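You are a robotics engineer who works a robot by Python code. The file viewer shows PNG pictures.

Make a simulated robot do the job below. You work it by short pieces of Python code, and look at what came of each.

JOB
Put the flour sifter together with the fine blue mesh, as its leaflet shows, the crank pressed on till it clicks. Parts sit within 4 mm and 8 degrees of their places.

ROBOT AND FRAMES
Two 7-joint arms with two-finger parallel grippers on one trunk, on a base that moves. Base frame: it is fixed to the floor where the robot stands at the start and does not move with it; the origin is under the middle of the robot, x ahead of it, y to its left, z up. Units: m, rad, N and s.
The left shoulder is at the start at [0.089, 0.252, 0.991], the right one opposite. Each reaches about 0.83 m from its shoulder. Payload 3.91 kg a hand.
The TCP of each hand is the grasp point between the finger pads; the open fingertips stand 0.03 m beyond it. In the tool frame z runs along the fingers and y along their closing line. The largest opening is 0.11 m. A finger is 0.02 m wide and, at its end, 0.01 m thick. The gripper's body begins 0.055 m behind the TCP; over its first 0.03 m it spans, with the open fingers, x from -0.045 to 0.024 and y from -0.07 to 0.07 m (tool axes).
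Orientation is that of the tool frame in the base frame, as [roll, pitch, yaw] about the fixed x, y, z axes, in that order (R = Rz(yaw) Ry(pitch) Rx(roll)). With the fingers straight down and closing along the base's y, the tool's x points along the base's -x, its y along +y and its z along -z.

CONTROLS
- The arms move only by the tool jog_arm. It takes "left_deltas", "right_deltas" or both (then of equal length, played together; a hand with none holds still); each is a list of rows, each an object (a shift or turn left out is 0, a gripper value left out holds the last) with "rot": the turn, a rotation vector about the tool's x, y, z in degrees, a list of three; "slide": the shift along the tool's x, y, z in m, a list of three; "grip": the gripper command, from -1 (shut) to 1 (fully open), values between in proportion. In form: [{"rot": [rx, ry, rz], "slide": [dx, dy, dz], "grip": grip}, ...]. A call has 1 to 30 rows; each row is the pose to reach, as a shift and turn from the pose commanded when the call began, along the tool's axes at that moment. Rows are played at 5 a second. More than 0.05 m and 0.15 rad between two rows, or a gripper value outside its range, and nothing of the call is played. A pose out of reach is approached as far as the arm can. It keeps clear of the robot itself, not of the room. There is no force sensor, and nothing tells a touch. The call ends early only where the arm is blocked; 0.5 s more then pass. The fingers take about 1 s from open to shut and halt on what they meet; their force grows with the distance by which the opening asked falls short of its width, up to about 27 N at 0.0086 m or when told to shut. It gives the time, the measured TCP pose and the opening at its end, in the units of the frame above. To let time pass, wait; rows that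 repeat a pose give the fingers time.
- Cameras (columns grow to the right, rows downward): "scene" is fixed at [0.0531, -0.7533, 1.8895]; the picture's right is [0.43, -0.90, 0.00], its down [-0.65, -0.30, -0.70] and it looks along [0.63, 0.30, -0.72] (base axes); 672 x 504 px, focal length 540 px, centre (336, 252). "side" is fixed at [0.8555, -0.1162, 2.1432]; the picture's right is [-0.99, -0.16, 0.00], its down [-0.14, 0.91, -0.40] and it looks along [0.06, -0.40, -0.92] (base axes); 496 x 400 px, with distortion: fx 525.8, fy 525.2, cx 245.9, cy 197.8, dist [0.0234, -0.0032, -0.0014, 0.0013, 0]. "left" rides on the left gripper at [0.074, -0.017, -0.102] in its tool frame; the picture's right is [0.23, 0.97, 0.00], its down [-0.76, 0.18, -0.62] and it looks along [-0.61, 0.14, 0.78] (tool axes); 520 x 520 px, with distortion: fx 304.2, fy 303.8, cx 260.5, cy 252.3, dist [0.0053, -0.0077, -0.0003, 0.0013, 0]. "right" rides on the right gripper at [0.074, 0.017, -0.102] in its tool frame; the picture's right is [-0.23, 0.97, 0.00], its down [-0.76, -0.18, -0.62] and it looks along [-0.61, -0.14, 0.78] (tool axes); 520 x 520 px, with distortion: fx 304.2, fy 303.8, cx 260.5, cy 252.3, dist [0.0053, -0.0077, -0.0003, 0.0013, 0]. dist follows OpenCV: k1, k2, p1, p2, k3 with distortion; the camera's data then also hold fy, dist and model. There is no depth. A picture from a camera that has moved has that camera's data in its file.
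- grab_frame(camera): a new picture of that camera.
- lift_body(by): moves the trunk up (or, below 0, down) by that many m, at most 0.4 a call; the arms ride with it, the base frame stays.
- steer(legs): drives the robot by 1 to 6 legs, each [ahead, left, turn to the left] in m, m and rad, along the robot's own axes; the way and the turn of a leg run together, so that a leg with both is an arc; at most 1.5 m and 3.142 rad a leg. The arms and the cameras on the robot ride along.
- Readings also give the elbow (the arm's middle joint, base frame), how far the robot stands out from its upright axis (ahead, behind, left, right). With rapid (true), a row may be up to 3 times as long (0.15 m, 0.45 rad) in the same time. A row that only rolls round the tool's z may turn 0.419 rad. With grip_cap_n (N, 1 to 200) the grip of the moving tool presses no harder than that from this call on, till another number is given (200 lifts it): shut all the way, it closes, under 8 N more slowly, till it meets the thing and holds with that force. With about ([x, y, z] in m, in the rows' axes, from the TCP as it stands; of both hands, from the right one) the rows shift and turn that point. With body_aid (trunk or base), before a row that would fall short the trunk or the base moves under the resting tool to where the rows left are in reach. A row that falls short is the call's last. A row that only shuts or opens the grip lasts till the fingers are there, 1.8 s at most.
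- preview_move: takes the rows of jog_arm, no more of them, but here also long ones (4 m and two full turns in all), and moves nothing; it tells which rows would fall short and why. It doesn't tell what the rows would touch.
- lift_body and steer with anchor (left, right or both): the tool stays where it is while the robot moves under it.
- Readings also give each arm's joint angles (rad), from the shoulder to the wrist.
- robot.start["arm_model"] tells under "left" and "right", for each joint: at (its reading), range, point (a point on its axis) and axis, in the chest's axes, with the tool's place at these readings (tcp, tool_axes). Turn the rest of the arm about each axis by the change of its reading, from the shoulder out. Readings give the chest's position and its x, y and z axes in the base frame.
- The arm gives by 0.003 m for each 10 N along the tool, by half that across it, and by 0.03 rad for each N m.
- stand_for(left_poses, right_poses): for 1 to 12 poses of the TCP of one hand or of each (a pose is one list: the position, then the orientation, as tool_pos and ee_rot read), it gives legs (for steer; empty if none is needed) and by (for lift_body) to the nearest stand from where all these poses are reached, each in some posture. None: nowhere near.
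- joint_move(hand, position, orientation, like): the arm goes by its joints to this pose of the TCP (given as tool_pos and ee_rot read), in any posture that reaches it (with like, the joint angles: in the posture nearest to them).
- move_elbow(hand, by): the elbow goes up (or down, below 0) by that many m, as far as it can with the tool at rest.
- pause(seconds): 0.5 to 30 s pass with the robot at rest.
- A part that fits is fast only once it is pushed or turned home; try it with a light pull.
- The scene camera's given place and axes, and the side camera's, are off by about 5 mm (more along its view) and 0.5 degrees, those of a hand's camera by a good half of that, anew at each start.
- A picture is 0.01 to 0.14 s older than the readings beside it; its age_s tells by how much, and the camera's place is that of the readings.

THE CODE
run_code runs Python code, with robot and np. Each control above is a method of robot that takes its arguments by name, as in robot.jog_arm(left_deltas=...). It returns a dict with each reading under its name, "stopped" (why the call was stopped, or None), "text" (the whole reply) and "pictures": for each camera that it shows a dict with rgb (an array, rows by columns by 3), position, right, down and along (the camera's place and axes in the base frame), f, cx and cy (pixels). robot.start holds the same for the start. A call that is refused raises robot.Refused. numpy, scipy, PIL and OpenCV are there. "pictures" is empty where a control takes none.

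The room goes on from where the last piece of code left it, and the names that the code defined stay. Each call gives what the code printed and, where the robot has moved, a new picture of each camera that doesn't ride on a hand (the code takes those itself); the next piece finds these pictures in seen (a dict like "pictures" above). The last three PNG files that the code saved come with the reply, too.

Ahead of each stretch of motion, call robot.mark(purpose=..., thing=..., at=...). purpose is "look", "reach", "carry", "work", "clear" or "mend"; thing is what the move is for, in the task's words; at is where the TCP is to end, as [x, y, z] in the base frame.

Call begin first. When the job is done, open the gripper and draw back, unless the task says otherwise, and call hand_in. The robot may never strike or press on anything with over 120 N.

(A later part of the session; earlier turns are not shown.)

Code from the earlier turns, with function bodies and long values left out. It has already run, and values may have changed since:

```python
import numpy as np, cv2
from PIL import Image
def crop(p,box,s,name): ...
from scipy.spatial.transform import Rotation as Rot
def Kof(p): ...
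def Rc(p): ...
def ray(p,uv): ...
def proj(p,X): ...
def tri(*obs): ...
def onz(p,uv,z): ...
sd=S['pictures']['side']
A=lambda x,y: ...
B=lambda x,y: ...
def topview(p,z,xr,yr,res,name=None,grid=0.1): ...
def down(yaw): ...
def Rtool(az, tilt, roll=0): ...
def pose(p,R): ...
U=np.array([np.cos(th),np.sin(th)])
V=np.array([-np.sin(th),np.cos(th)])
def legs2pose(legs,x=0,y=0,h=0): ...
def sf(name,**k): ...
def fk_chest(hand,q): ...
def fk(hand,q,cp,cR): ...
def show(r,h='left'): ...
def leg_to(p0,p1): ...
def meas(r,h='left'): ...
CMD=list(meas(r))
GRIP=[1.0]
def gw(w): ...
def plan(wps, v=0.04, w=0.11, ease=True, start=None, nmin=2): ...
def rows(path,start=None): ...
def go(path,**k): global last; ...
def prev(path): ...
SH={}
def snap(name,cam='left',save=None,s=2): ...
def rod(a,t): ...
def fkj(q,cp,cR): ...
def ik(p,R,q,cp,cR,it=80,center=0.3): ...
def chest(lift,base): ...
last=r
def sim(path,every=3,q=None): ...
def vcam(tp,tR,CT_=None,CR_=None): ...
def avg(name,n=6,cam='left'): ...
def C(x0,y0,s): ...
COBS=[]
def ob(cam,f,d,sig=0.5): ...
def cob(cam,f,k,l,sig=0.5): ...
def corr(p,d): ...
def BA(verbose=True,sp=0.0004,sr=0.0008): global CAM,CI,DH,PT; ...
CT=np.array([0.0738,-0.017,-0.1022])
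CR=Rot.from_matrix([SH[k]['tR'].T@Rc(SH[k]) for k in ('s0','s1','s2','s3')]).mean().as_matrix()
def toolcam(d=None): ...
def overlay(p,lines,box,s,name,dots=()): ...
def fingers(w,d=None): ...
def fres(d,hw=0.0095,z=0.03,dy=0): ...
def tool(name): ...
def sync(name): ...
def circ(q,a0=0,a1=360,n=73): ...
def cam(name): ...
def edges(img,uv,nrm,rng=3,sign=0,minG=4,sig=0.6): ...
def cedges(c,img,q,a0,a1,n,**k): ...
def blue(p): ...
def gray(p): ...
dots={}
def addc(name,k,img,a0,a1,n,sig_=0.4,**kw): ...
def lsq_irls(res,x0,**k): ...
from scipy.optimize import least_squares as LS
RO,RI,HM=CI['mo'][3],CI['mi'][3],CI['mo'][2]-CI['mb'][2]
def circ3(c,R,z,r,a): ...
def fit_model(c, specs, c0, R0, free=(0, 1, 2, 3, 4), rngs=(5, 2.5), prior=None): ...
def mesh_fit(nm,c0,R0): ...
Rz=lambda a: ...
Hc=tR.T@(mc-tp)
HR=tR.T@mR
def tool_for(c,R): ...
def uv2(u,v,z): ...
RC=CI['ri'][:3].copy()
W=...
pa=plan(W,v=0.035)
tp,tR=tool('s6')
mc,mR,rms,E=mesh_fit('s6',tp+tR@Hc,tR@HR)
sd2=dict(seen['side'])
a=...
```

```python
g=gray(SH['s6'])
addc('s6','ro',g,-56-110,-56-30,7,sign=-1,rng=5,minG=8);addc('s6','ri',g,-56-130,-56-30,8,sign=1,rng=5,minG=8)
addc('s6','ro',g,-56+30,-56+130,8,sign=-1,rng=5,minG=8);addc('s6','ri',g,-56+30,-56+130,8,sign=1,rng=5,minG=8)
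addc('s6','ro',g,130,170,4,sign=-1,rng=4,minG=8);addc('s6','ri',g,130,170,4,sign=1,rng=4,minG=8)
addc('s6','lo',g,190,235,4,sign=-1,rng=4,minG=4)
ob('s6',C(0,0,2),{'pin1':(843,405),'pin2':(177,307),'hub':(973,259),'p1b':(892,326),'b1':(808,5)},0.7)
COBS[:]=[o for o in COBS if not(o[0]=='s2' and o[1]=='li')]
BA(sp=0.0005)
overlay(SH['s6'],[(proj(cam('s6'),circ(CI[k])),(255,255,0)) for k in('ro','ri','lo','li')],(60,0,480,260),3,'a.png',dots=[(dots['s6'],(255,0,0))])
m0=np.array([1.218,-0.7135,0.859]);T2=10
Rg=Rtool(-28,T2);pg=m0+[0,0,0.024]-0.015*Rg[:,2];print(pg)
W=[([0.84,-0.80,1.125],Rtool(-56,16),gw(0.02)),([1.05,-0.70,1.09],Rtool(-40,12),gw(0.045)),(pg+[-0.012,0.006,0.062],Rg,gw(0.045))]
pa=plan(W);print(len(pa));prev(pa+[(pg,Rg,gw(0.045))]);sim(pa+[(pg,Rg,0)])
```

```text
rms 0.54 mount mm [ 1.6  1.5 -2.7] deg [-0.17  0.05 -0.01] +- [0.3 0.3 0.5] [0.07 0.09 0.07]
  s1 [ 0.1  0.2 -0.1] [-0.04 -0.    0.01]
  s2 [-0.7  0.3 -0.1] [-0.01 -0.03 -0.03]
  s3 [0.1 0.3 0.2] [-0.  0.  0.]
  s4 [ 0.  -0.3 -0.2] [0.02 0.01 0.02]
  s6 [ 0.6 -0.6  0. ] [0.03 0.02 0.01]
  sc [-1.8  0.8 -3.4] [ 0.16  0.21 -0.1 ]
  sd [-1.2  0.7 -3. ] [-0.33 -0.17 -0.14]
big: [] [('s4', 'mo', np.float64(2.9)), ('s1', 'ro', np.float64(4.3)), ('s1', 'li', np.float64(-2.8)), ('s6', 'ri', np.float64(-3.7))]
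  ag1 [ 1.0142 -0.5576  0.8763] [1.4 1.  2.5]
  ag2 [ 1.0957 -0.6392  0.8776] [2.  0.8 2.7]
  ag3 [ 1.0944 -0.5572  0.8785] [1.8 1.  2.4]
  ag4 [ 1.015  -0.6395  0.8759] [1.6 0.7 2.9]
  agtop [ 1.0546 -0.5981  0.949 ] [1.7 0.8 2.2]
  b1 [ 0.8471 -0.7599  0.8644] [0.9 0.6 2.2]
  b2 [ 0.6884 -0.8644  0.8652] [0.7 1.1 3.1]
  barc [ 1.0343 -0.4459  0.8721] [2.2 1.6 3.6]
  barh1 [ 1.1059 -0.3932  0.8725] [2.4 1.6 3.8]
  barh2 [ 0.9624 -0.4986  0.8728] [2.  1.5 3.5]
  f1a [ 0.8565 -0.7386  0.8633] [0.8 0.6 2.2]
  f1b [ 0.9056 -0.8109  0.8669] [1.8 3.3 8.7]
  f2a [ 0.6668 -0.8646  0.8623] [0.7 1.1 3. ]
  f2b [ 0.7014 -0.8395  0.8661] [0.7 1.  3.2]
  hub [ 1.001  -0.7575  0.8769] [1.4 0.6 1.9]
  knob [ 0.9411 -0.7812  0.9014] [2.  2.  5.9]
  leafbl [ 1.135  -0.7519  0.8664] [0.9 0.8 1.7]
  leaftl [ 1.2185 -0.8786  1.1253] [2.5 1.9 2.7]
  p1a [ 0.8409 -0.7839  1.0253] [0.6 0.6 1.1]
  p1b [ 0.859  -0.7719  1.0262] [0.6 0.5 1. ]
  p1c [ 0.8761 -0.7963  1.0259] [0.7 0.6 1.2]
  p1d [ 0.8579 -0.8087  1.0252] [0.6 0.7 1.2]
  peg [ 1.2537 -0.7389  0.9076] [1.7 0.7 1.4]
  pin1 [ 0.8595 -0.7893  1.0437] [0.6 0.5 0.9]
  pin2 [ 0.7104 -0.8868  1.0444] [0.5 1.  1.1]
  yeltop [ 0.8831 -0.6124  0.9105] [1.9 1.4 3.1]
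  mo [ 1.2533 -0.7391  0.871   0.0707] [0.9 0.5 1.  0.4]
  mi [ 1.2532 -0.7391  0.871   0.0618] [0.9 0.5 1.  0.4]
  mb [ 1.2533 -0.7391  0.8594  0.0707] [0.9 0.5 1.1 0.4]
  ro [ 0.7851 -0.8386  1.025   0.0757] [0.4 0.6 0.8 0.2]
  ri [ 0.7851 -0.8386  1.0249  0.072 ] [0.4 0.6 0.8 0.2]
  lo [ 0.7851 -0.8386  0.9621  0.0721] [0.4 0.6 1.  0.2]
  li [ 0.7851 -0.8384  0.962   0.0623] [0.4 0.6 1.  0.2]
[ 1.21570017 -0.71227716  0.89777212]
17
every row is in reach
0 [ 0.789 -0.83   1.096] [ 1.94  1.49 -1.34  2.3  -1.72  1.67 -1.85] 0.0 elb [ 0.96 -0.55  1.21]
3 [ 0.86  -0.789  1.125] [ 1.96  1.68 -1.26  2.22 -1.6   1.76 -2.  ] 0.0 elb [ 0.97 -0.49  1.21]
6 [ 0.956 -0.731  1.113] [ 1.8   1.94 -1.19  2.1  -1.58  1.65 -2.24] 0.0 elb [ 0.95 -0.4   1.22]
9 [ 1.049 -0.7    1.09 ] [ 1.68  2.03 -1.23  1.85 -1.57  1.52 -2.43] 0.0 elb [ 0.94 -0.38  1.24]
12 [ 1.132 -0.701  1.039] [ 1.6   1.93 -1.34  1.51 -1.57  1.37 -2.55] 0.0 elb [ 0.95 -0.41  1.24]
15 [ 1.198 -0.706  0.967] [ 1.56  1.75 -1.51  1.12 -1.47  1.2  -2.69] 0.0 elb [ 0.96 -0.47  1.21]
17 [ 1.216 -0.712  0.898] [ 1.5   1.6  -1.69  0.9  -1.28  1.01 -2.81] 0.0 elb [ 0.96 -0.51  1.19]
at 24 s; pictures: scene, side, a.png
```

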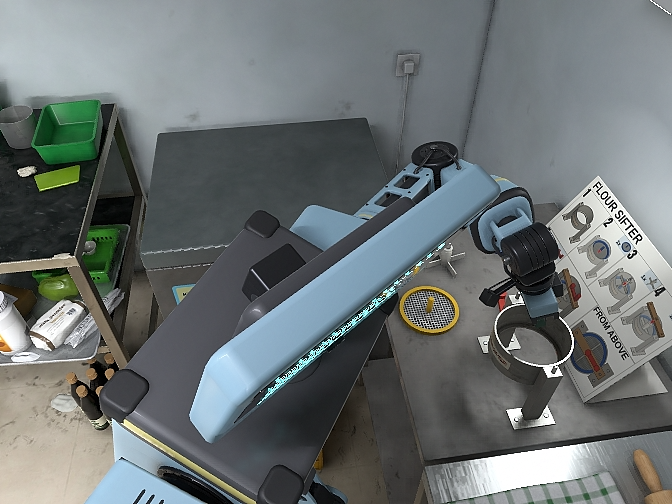

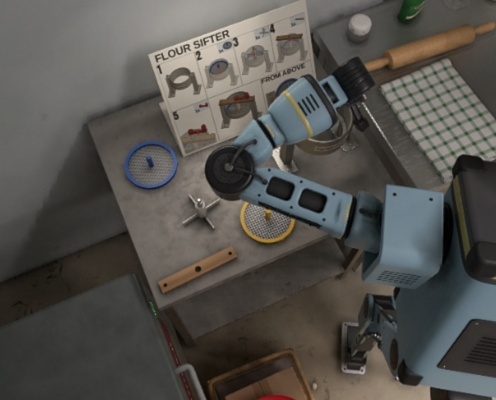

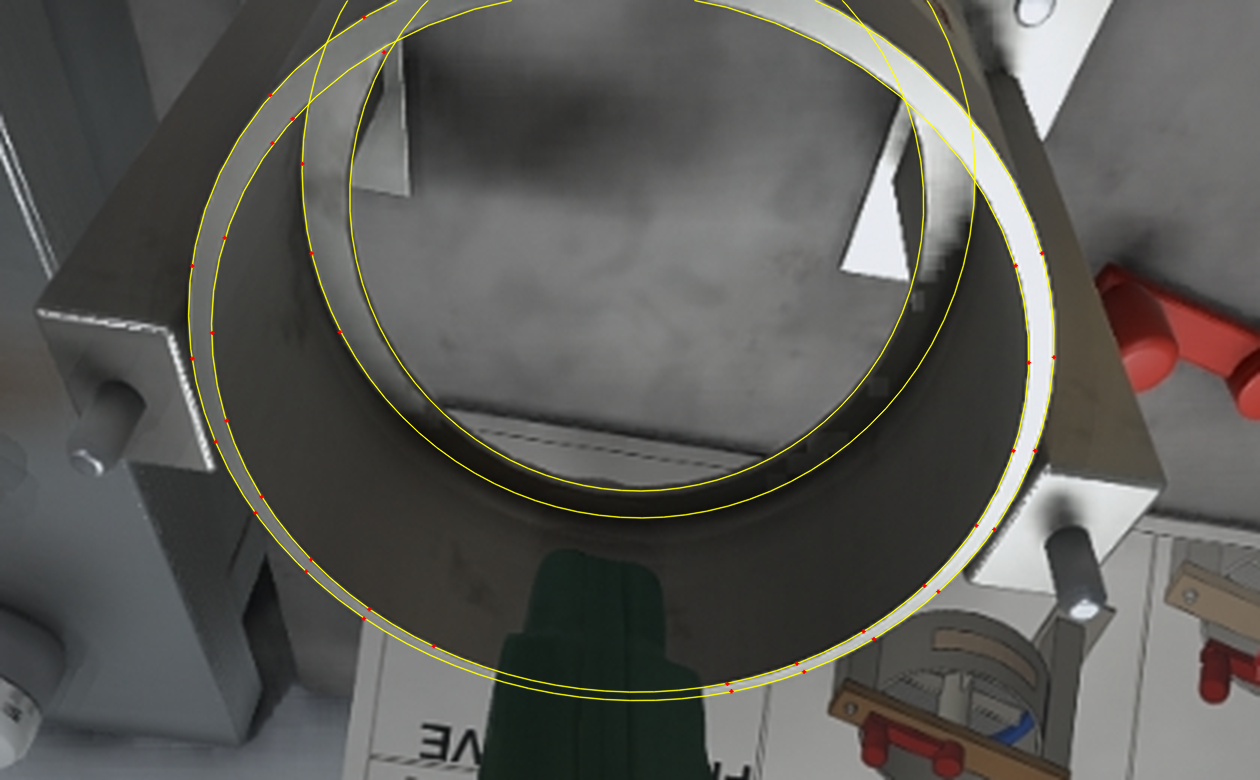

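```python
robot.mark(purpose='mend',thing='blue mesh',at=pg.tolist())
r=go(pa)
snap('s7');avg('s7',3);print(tool('s7')[0],CMD[0])
mc,mR,rms,E=mesh_fit('s7',m0,Rz(-28));mc,mR,rms,E=mesh_fit('s7',mc,mR);print(mc,mR[:,2],rms,len(E))
overlay(SH['s7'],[(proj(cam('s7'),circ3(mc,mR,HM,RO,np.arange(0,361,5))),(255,255,0))],(60,0,480,320),3,'a.png',dots=[(E,(255,0,0))])
```

```text
t 28.1 rows 17 stopped None pos [ 1.2011 -0.7064  0.9594] err mm [-2.6 -0.1 -0.4] rot err [ 0.04 -0.12 -0.21] w 0.0449
   q [1.899, 1.742, -1.745, 1.096, -1.56, 1.246, -2.7] elbow [0.9664, -0.4671, 1.1937] chest [0.3787, -0.4773, 1.2069]
[ 1.20210492 -0.70476533  0.95968968] [ 1.20370017 -0.70627716  0.95977212]
[ 1.21696683 -0.71288307  0.85855318] [-5.02411350e-03  8.73579722e-04  9.99986997e-01] 0.3577211967408435 42
at 28 s; pictures: scene, side, a.png
```

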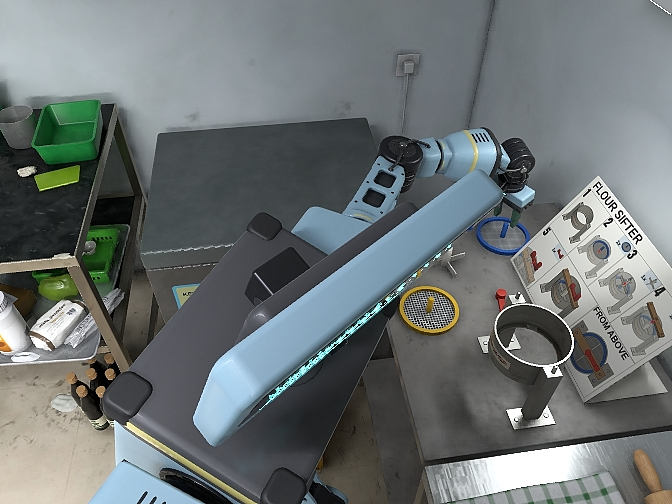

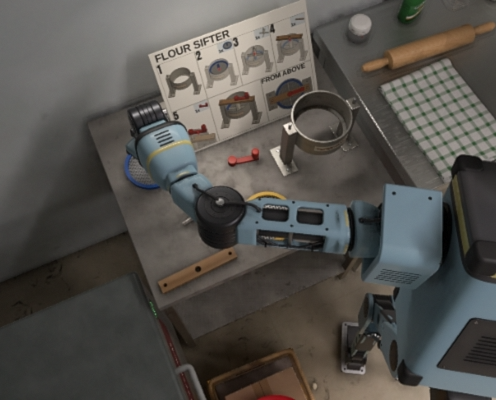

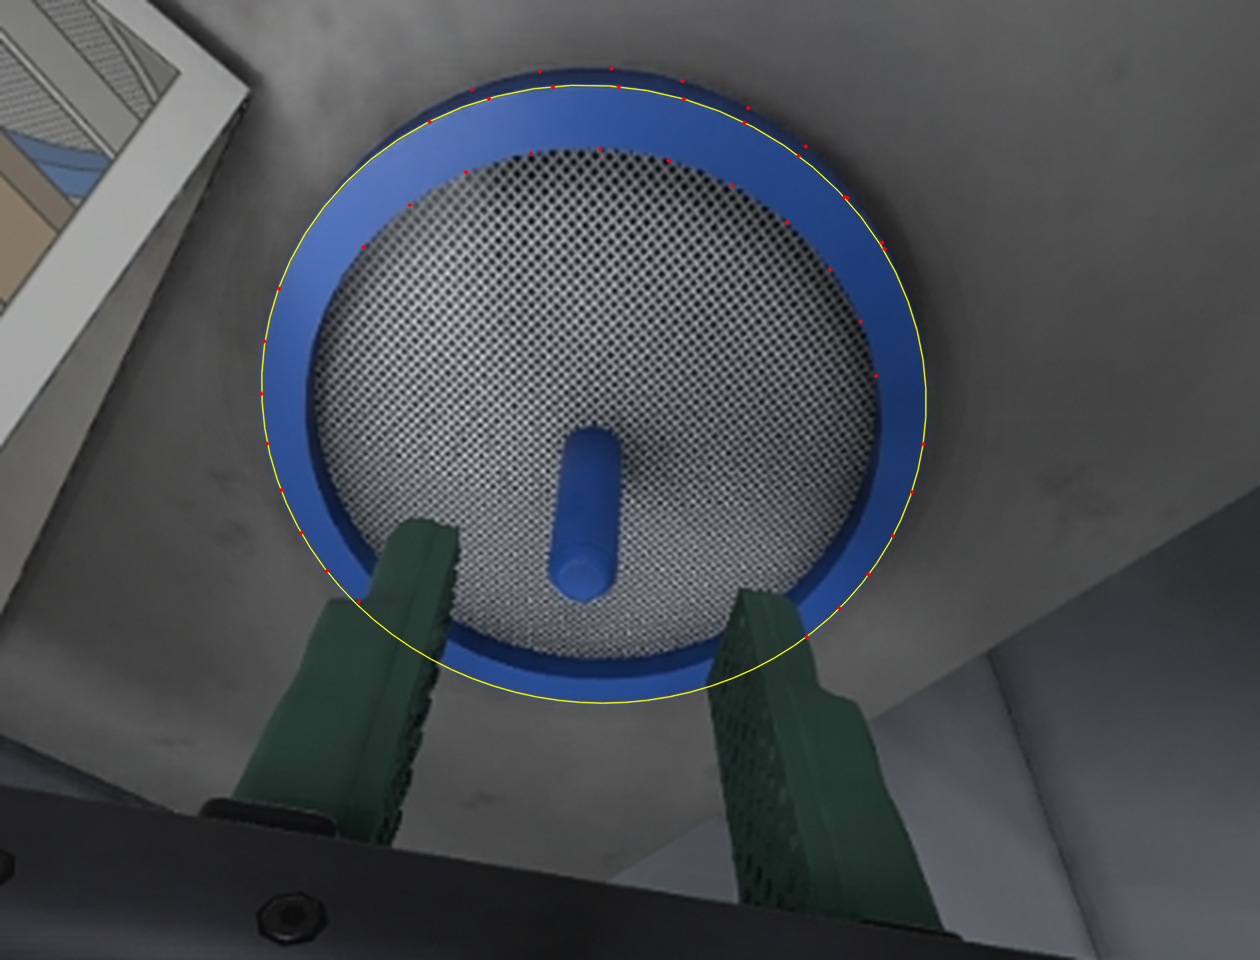

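```python
c=cam('s7');uv=C(60,0,3)(600,659)
zs=np.linspace(0.855,0.872,69);rr=[np.linalg.norm(onz(c,uv,z)[:2]-mc[:2]) for z in zs];print('mesh surface',zs[np.argmin(np.abs(np.array(rr)-RI))]-mc[2])
def aim(name,p,R):
    # command that brings the measured tool (at shot name) to p,R
    tp,tR=tool(name);return CMD[0]+(p-tp),R
pg=np.r_[mc[:2],0.859]+[0,0,0.034]-0.006*Rg[:,2];print(pg,(pg+0.03*Rg[:,2]+0.01*Rg[:,0])[2])
pc,_=aim('s7',pg,Rg)
robot.mark(purpose='mend',thing='blue mesh',at=pg.tolist())
pa=plan([(pc,Rg,None)],v=0.025);pa+=[(pc,Rg,GRIP[0]),(pc,Rg,-1.0),(pc,Rg,-1.0),(pc,Rg,-1.0)]
r=go(pa)
snap('s8');avg('s8',3);print(tool('s8')[0],pg)
mc,mR,rms,E=mesh_fit('s8',mc,mR);print(mc,mR[:,2],rms,len(E))
tp,tR=tool('s8');Hc=tR.T@(mc-tp);HR=tR.T@mR;print(Hc,HR[:,2].round(3))
overlay(SH['s8'],[(proj(cam('s8'),circ3(mc,mR,HM,RO,np.arange(0,361,5))),(255,255,0))],(60,0,480,320),3,'a.png',dots=[(E,(255,0,0))])
```

```text
mesh surface 0.003696820236223086
[ 1.21604689 -0.71239393  0.89890885] 0.8676281321510377
t 30.6 rows 9 stopped None pos [ 1.2144 -0.7124  0.8994] err mm [-3.2  1.5  0.4] rot err [-0.01 -0.22 -0.21] w 0.0131
   q [1.787, 1.611, -1.93, 0.906, -1.318, 1.033, -2.801] elbow [0.9652, -0.5084, 1.1866] chest [0.3787, -0.4772, 1.2069]
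[ 1.21719803 -0.71371149  0.89822365] [ 1.21604689 -0.71239393  0.89890885]
[ 1.21809719 -0.71406392  0.85934011] [-1.73106020e-03  1.16050616e-04  9.99998495e-01] 0.3064459341359749 38
[5.86283780e-03 5.64074495e-05 3.84510884e-02] [-0.173  0.001 -0.985]
at 31 s; pictures: scene, side, a.png
```

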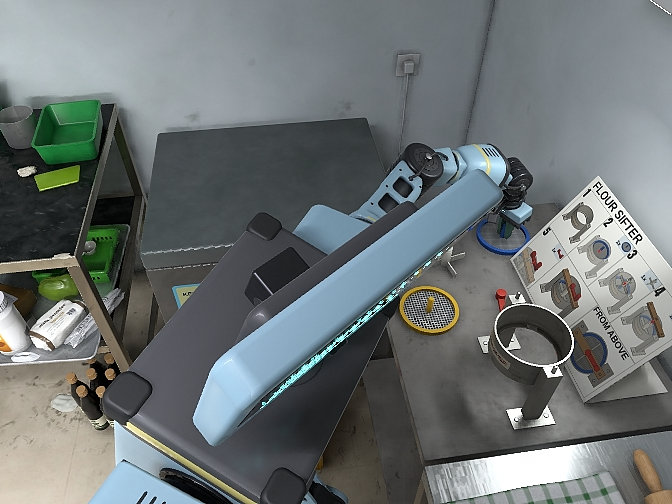

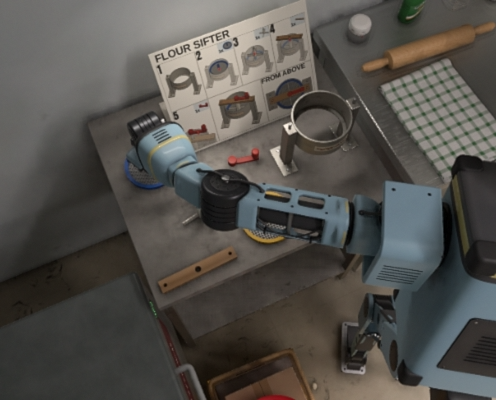

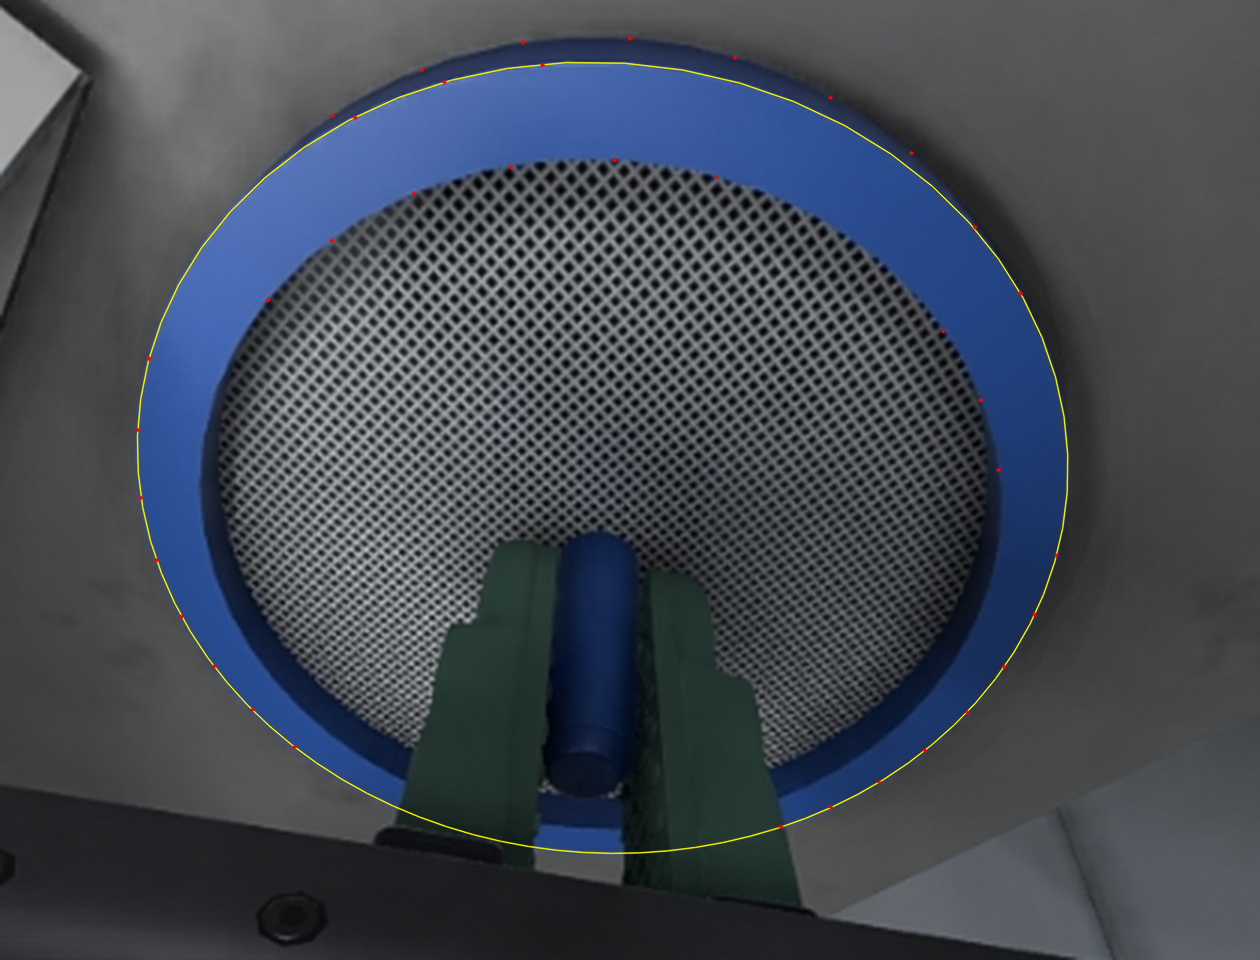

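```python
robot.mark(purpose='carry',thing='blue mesh',at=tool_for(np.r_[RC[:2],0.963],Rz(-62))[0].tolist())
r=go(plan([(CMD[0]+[-0.003,0.002,0.04],Rg,None)],v=0.02))
def held_mesh(nm):
    snap(nm);avg(nm,3);tp,tR=tool(nm);mc,mR,rms,E=mesh_fit(nm,tp+tR@Hc,tR@HR);print(mc.round(4),mR[:,2].round(4),round(rms,2),len(E),'in hand',(tR.T@(mc-tp)).round(4),(tR.T@mR)[:,2].round(3));return mc,mR,E
try: mc,mR,E=held_mesh('s9')
except Exception as e: print(e)
crop(SH['s9'],(0,0,520,520),2,'a.png')
```

```text
t 32.0 rows 4 stopped None pos [ 1.2134 -0.7113  0.9383] err mm [-1.2  0.6 -0.7] rot err [-0.01 -0.22 -0.21] w 0.0131
   q [1.834, 1.677, -1.791, 0.99, -1.468, 1.166, -2.754] elbow [0.9647, -0.4909, 1.1921] chest [0.3788, -0.4772, 1.2069]
[ 1.2133 -0.7124  0.9002] [-0.0034 -0.0011  1.    ] 0.33 43 in hand [0.0059 0.     0.0384] [-0.173  0.001 -0.985]
at 32 s; pictures: scene, side, a.png
```

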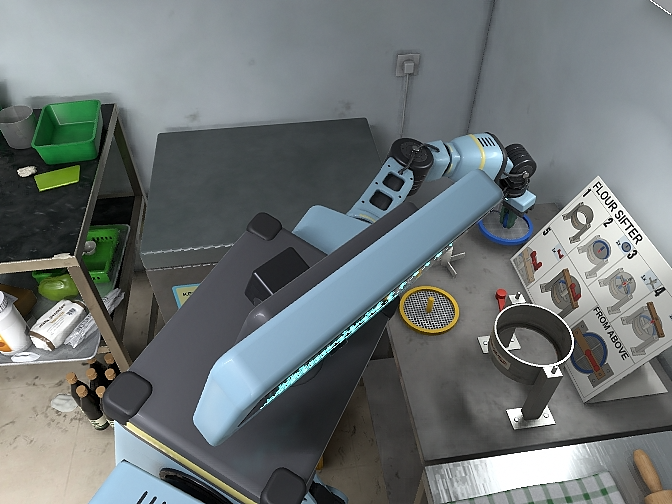

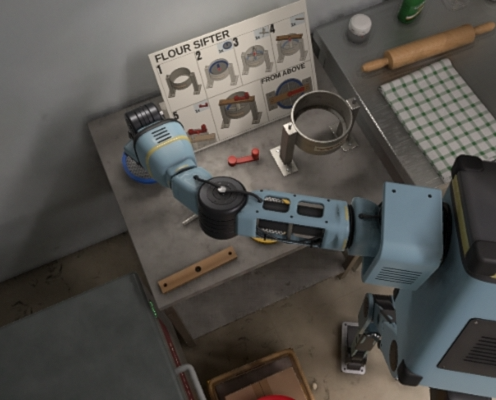

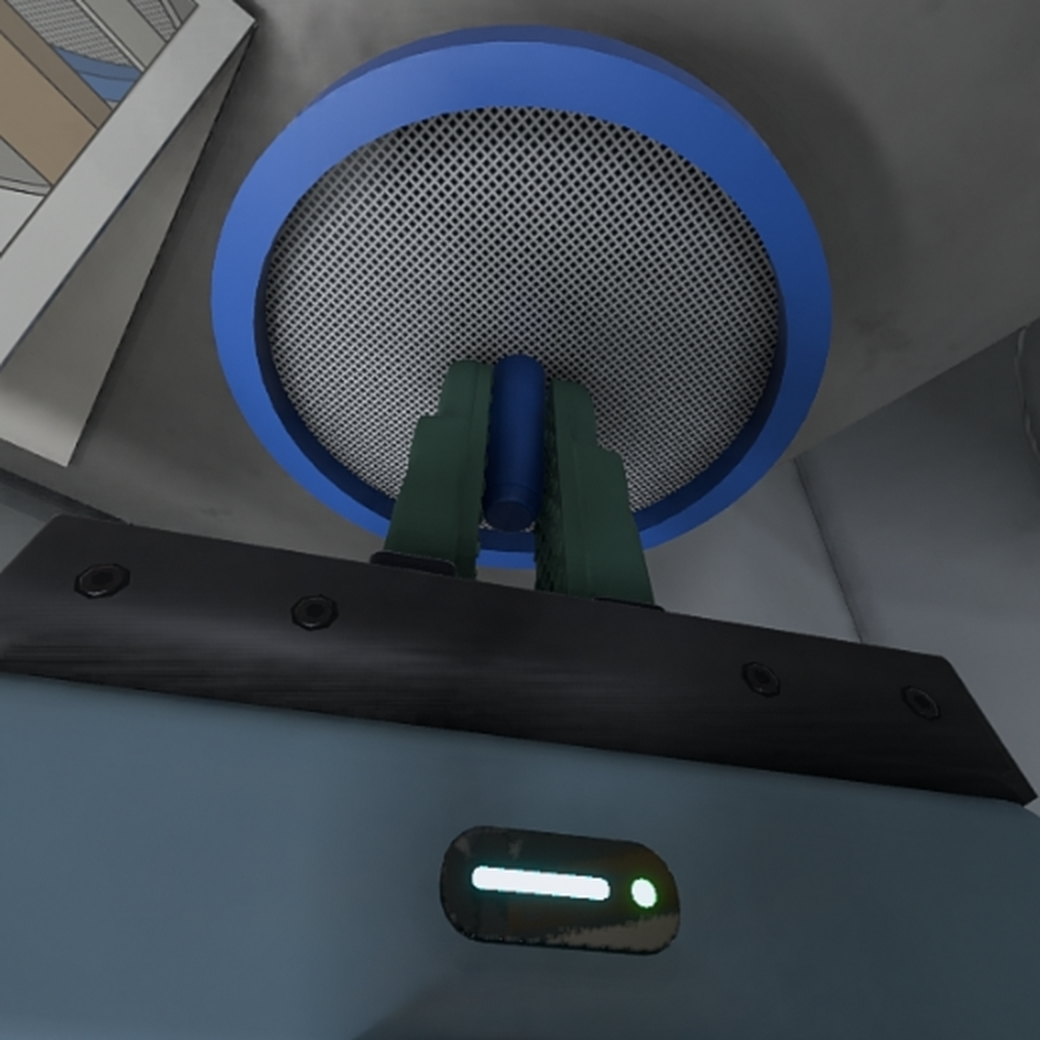

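```python
RC=CI['ri'][:3].copy()
W=[(*tool_for(uv2(1.225,0.607,0.985),Rz(-32)),None),(*tool_for(uv2(1.15,0.42,1.07),Rz(-47)),None),(*tool_for(uv2(1.135,0.215,1.068),Rz(-60)),None),(*tool_for(np.r_[RC[:2],1.04],Rz(-62)),None)]
pa=plan(W,v=0.03);print(len(pa));prev(pa)
r=go(pa)
try: mc,mR,E=held_mesh('s10')
except Exception as e: print(e)
print(tool('s10')[0],CMD[0])
overlay(SH['s10'],[(proj(cam('s10'),circ(CI[k])),(255,255,0)) for k in('ro','ri')],(40,0,500,320),3,'a.png',dots=[(proj(cam('s10'),[PT['pin1'],PT['pin2']]),(255,0,0))])
```

```text
24
every row is in reach
t 37.2 rows 24 stopped None pos [ 0.7821 -0.8356  1.0766] err mm [-2.5  2.2 -2.3] rot err [-0.01 -0.18 -0.04] w 0.0131
   q [1.806, 1.424, -1.251, 2.197, -1.623, 1.703, -1.909] elbow [0.9525, -0.5722, 1.2019] chest [0.38, -0.476, 1.2089]
[ 0.7829 -0.8375  1.0377] [-0.0071  0.0029  1.    ] 0.49 39 in hand [0.0058 0.     0.0385] [-0.171 -0.002 -0.985]
[ 0.78231811 -0.83660013  1.07656981] [ 0.78461224 -0.83782242  1.07888508]
at 37 s; pictures: scene, side, a.png
```

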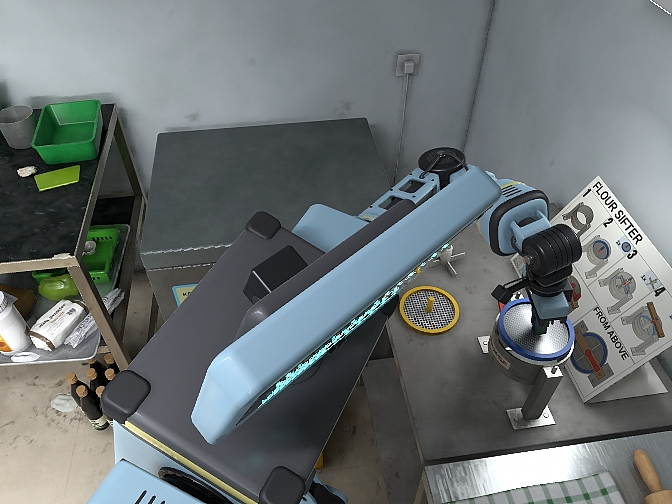

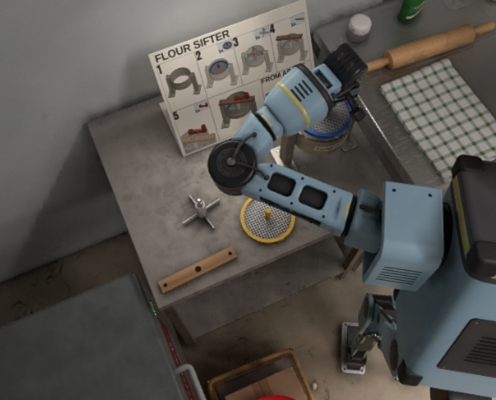

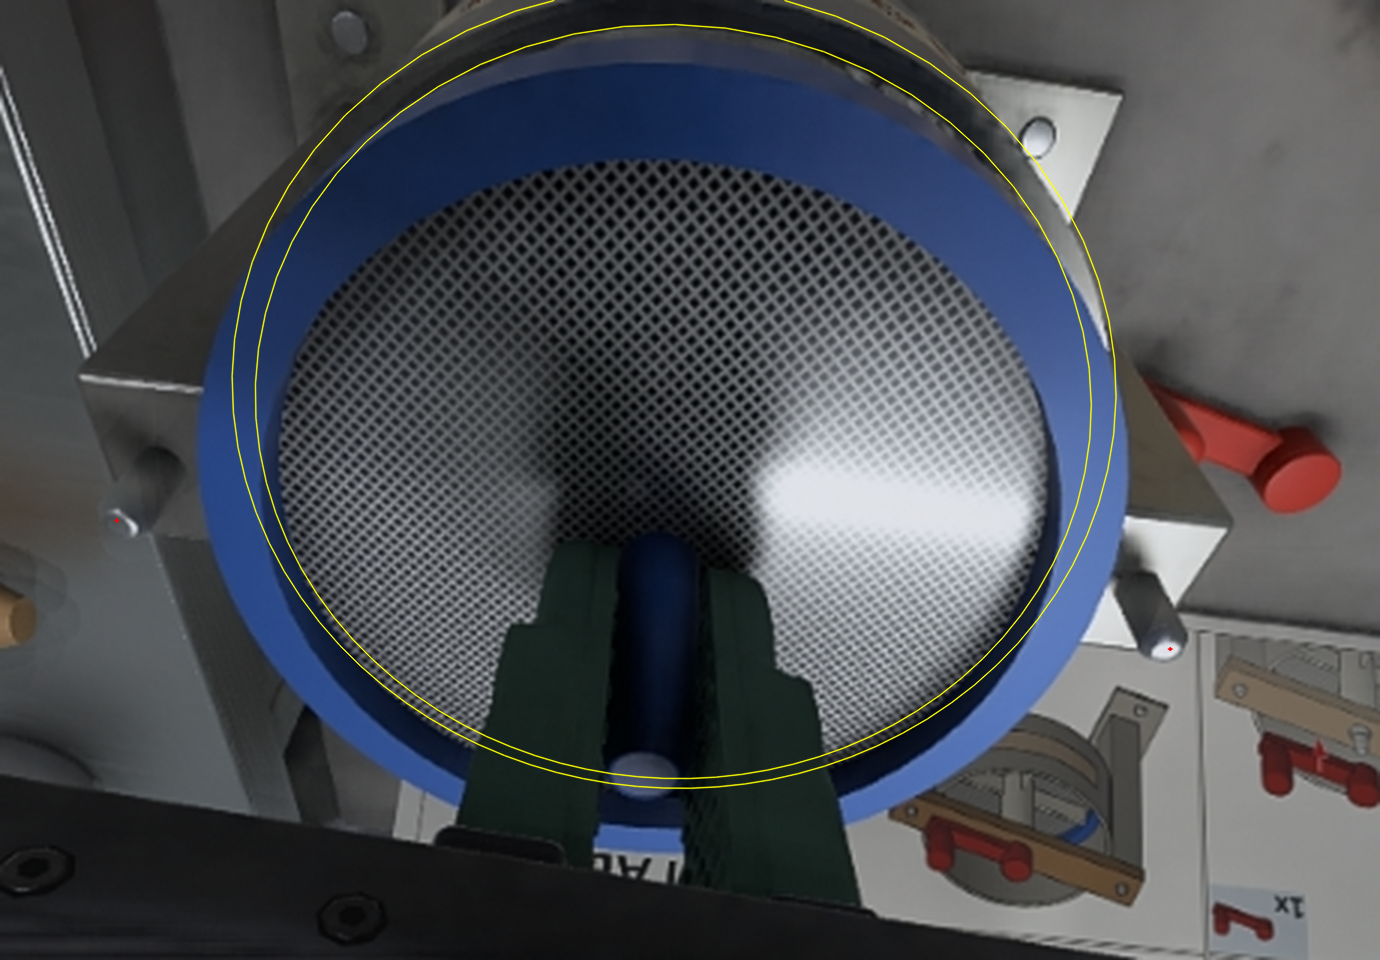

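```python
ob('s10',C(40,0,3),{'pin1':(1164,648),'pin2':(122,521),'hub':(1302,481),'b1':(1038,136),'b2':(351,33),'f1a':(1123,94),'p1b':(1231,526)},0.6)
BA(verbose=False,sp=0.0008,sr=0.0012)
def tool(name):
    if name in CAM:
        c=CAM[name];tc=toolcam();R=Rc(c)@Rc(tc).T;return np.array(c['position'])-R@tc['position'],R
    c=SH[name];R=Rc(c)@CR.T;return np.array(c['position'])-R@CT,R
print(DH*1e3,{k:CI[k].round(4) for k in CI},PT['pin1'],PT['pin2'])
tp,tR=tool('s10');print(tp,SH['s10']['tp'])
mc,mR,rms,E=mesh_fit('s10',mc,mR);RC=CI['ri'][:3].copy();print(mc,mR[:,2],rms,'offset mm',((mc-RC)*1e3).round(1))
overlay(SH['s10'],[(proj(cam('s10'),circ(CI[k])),(255,255,0)) for k in('ro','ri')]+[(proj(cam('s10'),circ3(mc,mR,z,RO,np.arange(0,361,5))),(0,255,255)) for z in(0,HM)],(40,0,500,320),3,'a.png',dots=[(proj(cam('s10'),[PT[k] for k in('pin1','pin2','hub','b1','b2','f1a','p1b')]),(255,0,0))])
```

```text
[ 1.56779063  1.48500434 -2.53072911 -2.91302585  0.86917166 -0.05641465] {'mo': array([ 1.2532, -0.7391,  0.8711,  0.0706]), 'mi': array([ 1.2532, -0.7391,  0.871 ,  0.0617]), 'mb': array([ 1.2532, -0.7391,  0.8594,  0.0706]), 'ro': array([ 0.7852, -0.8387,  1.0247,  0.0756]), 'ri': array([ 0.7852, -0.8388,  1.0247,  0.072 ]), 'lo': array([ 0.7852, -0.8388,  0.9619,  0.0721]), 'li': array([ 0.7852, -0.8386,  0.9619,  0.0622])} [ 0.85964511 -0.78971521  1.04321632] [ 0.710716   -0.8871856   1.04387101]
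[ 0.78211429 -0.83628088  1.07723704] [ 0.7821 -0.8356  1.0766]
[ 0.78279843 -0.83727015  1.03824754] [-0.00741805  0.00236225  0.9999697 ] 0.5350500130733223 offset mm [-2.4  1.5 13.6]
at 37 s; pictures: a.png
```

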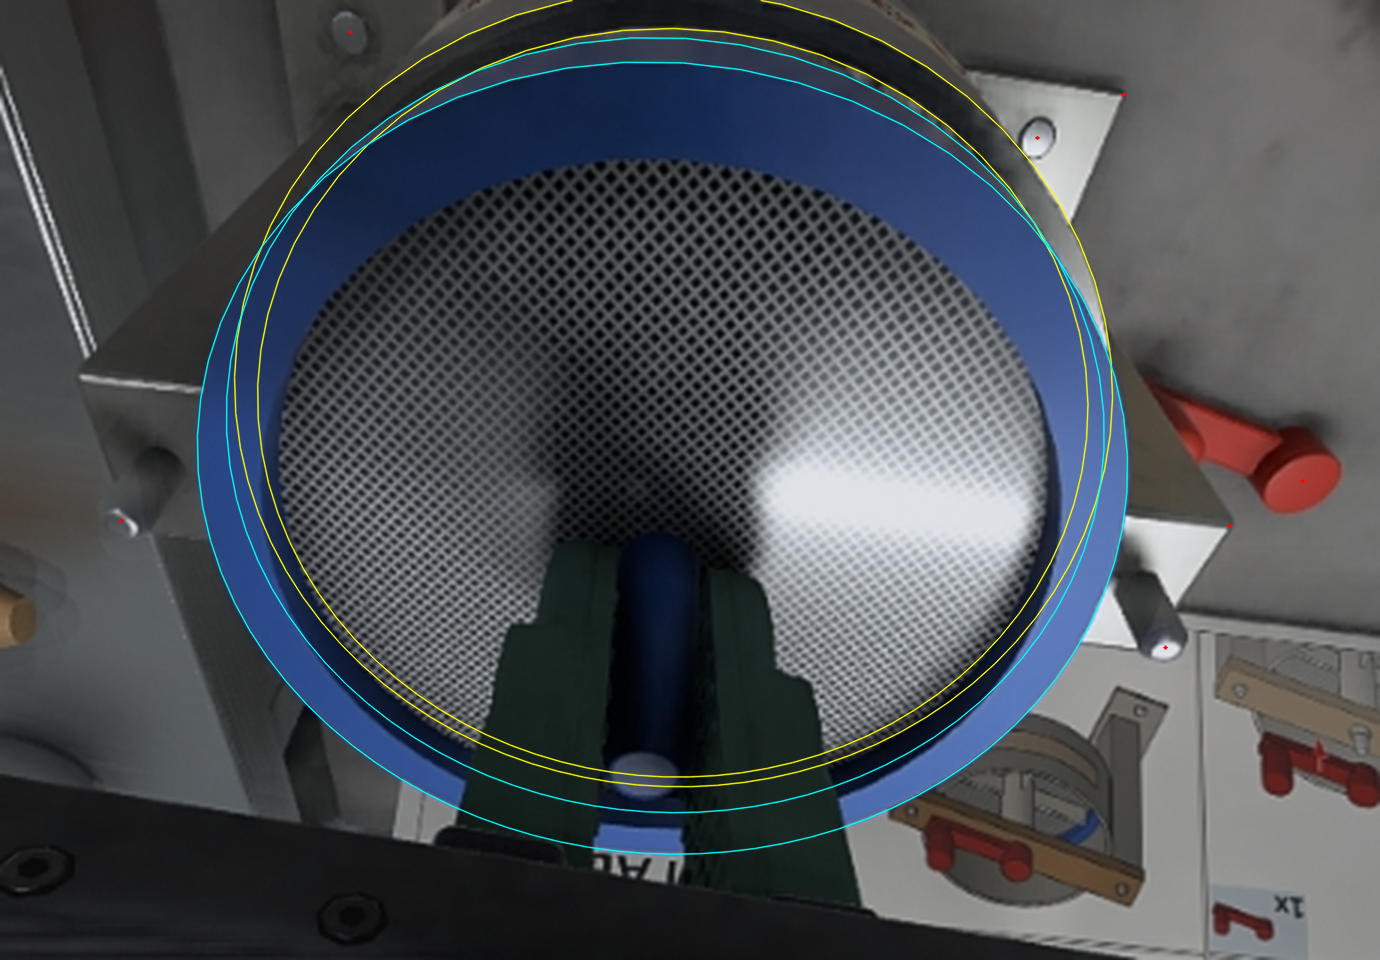

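```python
def shifted(dp,drot=None,about=None):
    p,R=CMD
    if drot is not None:
        D=Rot.from_rotvec(drot).as_matrix();p=about+D@(p-about);R=D@R
    return p+np.array(dp),R
d=RC-mc;dr=np.cross(mR[:,2],[0,0,1])*0.7
W=[(*shifted([d[0],d[1],-0.006],dr,mc),None),(*shifted([d[0],d[1],-0.021],dr,mc),None)]
r=go(plan(W,v=0.006))
mc,mR,E=held_mesh('s11');print('offset mm',((mc-RC)*1e3).round(1))
overlay(SH['s11'],[(proj(cam('s11'),circ(CI[k])),(255,255,0)) for k in('ro','ri')],(40,0,500,320),3,'a.png',dots=[(proj(cam('s11'),[PT[k] for k in('pin1','pin2','hub','b1','b2','f1a','p1b')]),(255,0,0))])
```

```text
t 38.6 rows 6 stopped None pos [ 0.7855 -0.8367  1.057 ] err mm [-1.7  2.7 -0.9] rot err [-0.3   0.01 -0.19] w 0.0131
   q [1.759, 1.445, -1.276, 2.199, -1.662, 1.639, -1.922] elbow [0.9574, -0.5652, 1.1966] chest [0.38, -0.4761, 1.2089]
[ 0.7847 -0.8387  1.0163] [0.0013 0.0025 1.    ] 0.41 37 in hand [0.0058 0.     0.0386] [-0.173 -0.003 -0.985]
offset mm [-0.5  0.  -8.4]
at 39 s; pictures: scene, side, a.png
```

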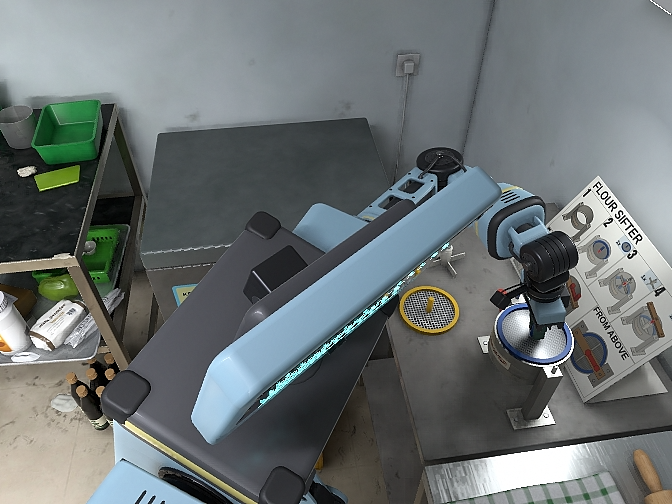

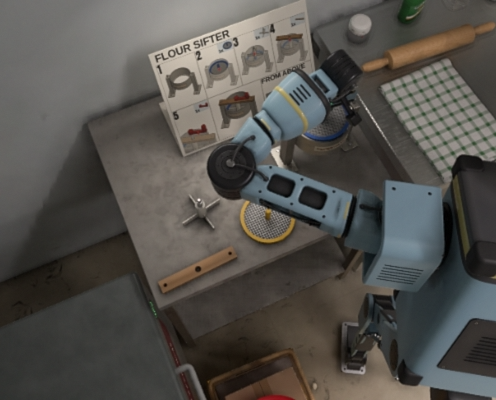

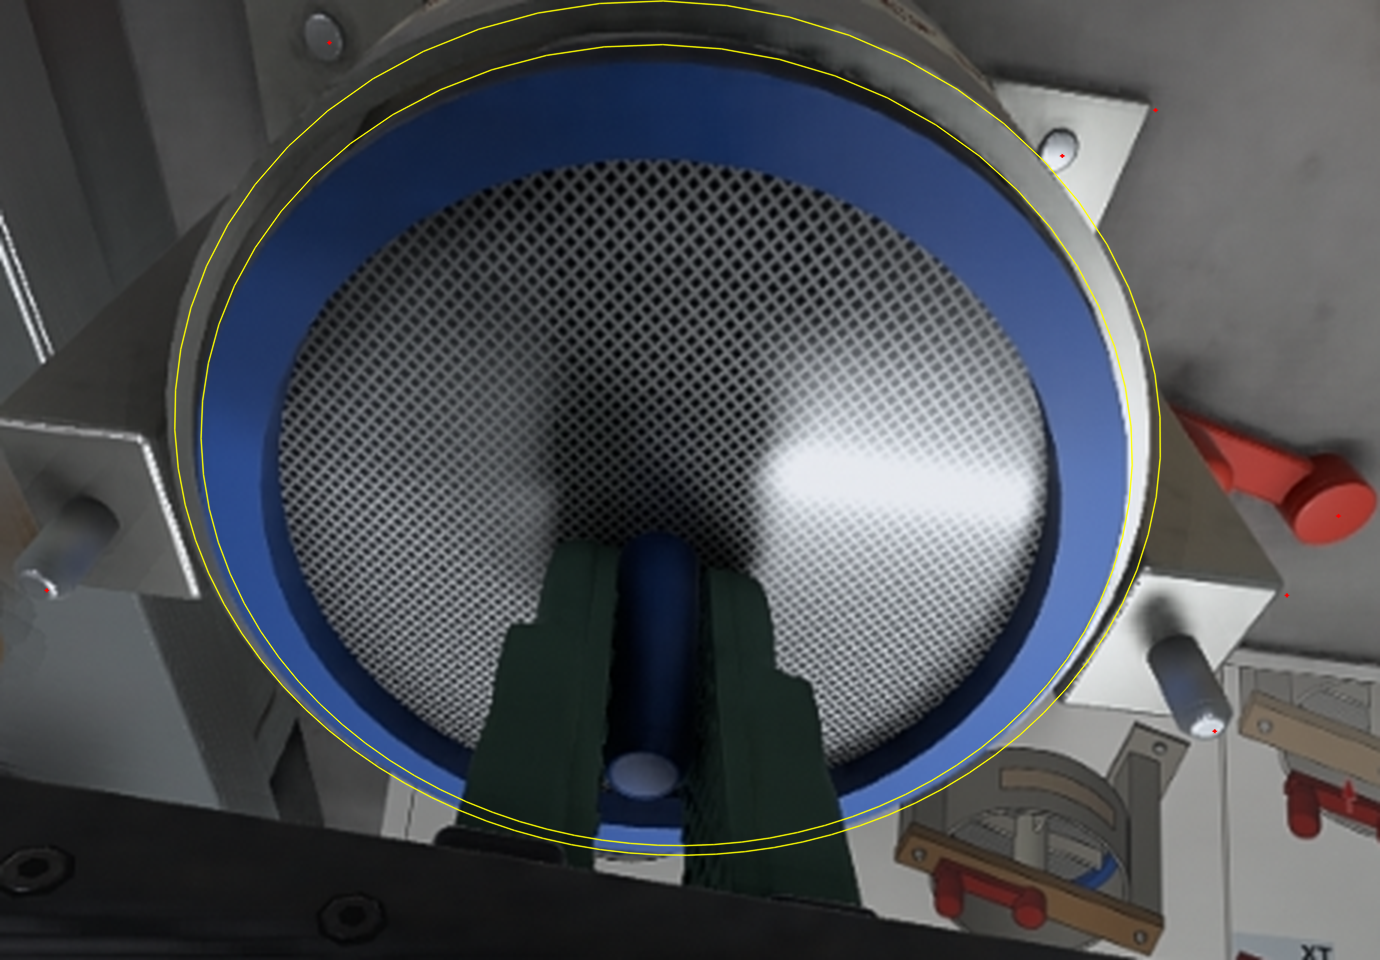

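```python
ob('s11',C(40,0,3),{'pin1':(1208,724),'pin2':(40,582),'hub':(1335,512),'b1':(1058,149),'b2':(324,36),'f1a':(1151,102),'p1b':(1282,586)},0.6)
BA(verbose=False,sp=0.0008,sr=0.002)
mc,mR,rms,E=mesh_fit('s11',mc,mR);RC=CI['ri'][:3].copy();print(mc,mR[:,2],rms,'offset mm',((mc-RC)*1e3).round(1),tool('s11')[0],SH['s11']['tp'],DH*1e3)
d=RC-mc
W=[(*shifted([d[0]*.7,d[1]*.7,0.9625-mc[2]]),None)]
r=go(plan(W,v=0.010))
mc,mR,E=held_mesh('s12');print('offset mm',((mc-RC)*1e3).round(1))
overlay(SH['s12'],[(proj(cam('s12'),circ(CI[k])),(255,255,0)) for k in('ro','ri')],(0,0,520,340),2.6,'a.png',dots=[(proj(cam('s12'),[PT[k] for k in('pin1','pin2','hub','b1','b2','f1a','p1b')]),(255,0,0))])
```

```text
[ 0.78578121 -0.83888496  1.01692994] [-6.63778194e-04  3.19529413e-03  9.99994675e-01] 0.40702792001975685 offset mm [ 0.8  0.  -7.4] [ 0.78539748 -0.837852    1.05596536] [ 0.7855 -0.8367  1.057 ] [ 1.58946018  1.4582363  -2.53671746 -3.08905322  0.75140002 -0.04138115]
t 40.5 rows 8 stopped None pos [ 0.7836 -0.8362  1.0018] err mm [-3.1  3.2 -1.6] rot err [-0.32 -0.19 -0.16] w 0.0131
   q [1.646, 1.45, -1.339, 2.211, -1.777, 1.508, -1.902] elbow [0.9581, -0.5651, 1.1902] chest [0.3798, -0.476, 1.2089]
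[ 0.7835 -0.8368  0.9637] [-0.0126  0.009   0.9999] 0.49 21 in hand [ 0.0059 -0.      0.0387] [-0.162 -0.008 -0.987]
offset mm [ -1.5   2.1 -60.7]
at 41 s; pictures: scene, side, a.png
```

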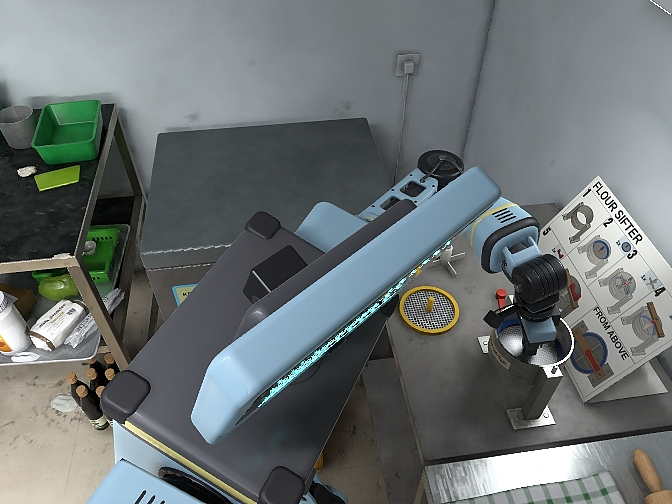

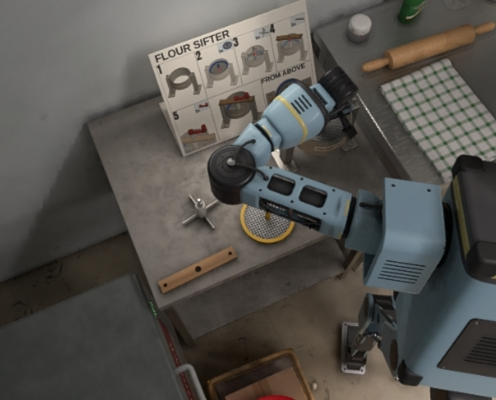

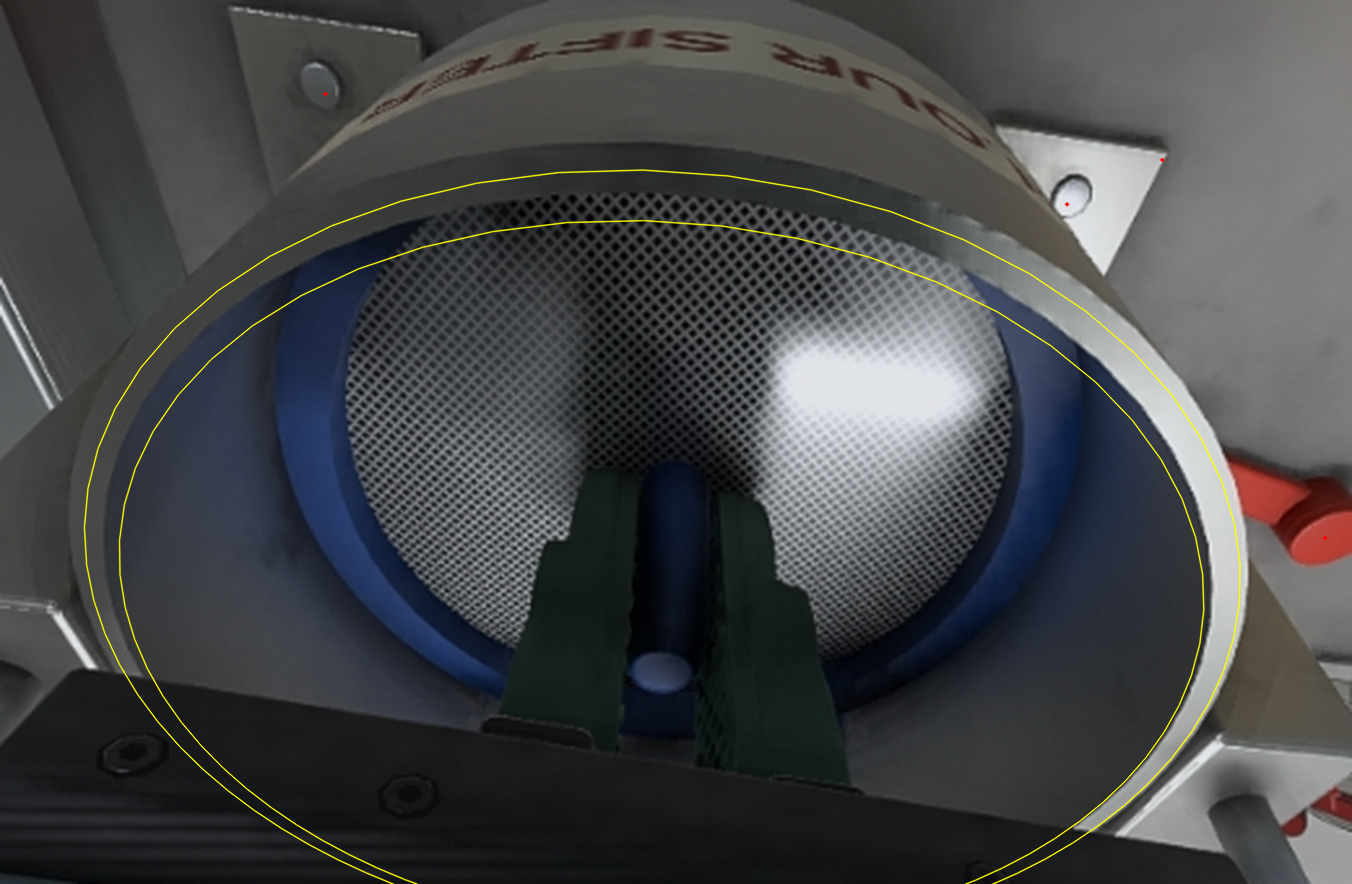

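```python
f=C(0,0,2.6)
ob('s12',f,{'b1':(1072,195),'b2':(321,84),'f1a':(1167,151),'f2a':(230,6),'f2b':(420,32),'hub':(1327,533)},0.7)
cob('s12',f,'ro',[(630,143),(69,520),(1249,570),(1120,303),(270,200)],0.8);cob('s12',f,'ri',[(630,192),(105,540),(1211,580),(300,264),(1060,322),(1075,828)],0.8)
BA(verbose=False,sp=0.0008,sr=0.002)
g=gray(SH['s12']);COBS[:]=[o for o in COBS if o[0]!='s12']
addc('s12','ro',g,50,140,8,rng=3,minG=4);addc('s12','ri',g,15,110,8,rng=3,minG=4);addc('s12','ri',g,125,200,6,rng=3,minG=3);addc('s12','ro',g,150,210,6,rng=3,minG=2)
BA(verbose=False,sp=0.0008,sr=0.002)
RC=CI['ri'][:3].copy();tp,tR=tool('s12');print(tp,SH['s12']['tp'],DH*1e3,{k:CI[k].round(4) for k in CI});mc=tp+tR@Hc;print(mc,(tR@HR)[:,2])
overlay(SH['s12'],[(proj(cam('s12'),circ(CI[k])),(255,255,0)) for k in('ro','ri')]+[(proj(cam('s12'),circ3(mc,tR@HR,HM,RO,np.arange(0,361,5))),(0,255,255))],(0,0,520,340),2.6,'a.png',dots=[(dots['s12'],(255,0,0))])
```

```text
[ 0.78438332 -0.83696336  1.00230516] [ 0.7836 -0.8362  1.0018] [ 1.858578    1.56582403 -2.57227762 -2.46123796 -0.78120492 -0.29026462] {'mo': array([ 1.2531, -0.7391,  0.8708,  0.0707]), 'mi': array([ 1.253 , -0.7391,  0.8708,  0.0617]), 'mb': array([ 1.2531, -0.7391,  0.8592,  0.0707]), 'ro': array([ 0.7847, -0.8386,  1.0246,  0.0756]), 'ri': array([ 0.7846, -0.8386,  1.0246,  0.072 ]), 'lo': array([ 0.7847, -0.8387,  0.9617,  0.0721]), 'li': array([ 0.7846, -0.8385,  0.9617,  0.0622])}
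[ 0.78483958 -0.83791189  0.96342388] [9.51522655e-04 4.98268723e-03 9.99987134e-01]
at 41 s; pictures: a.png
```

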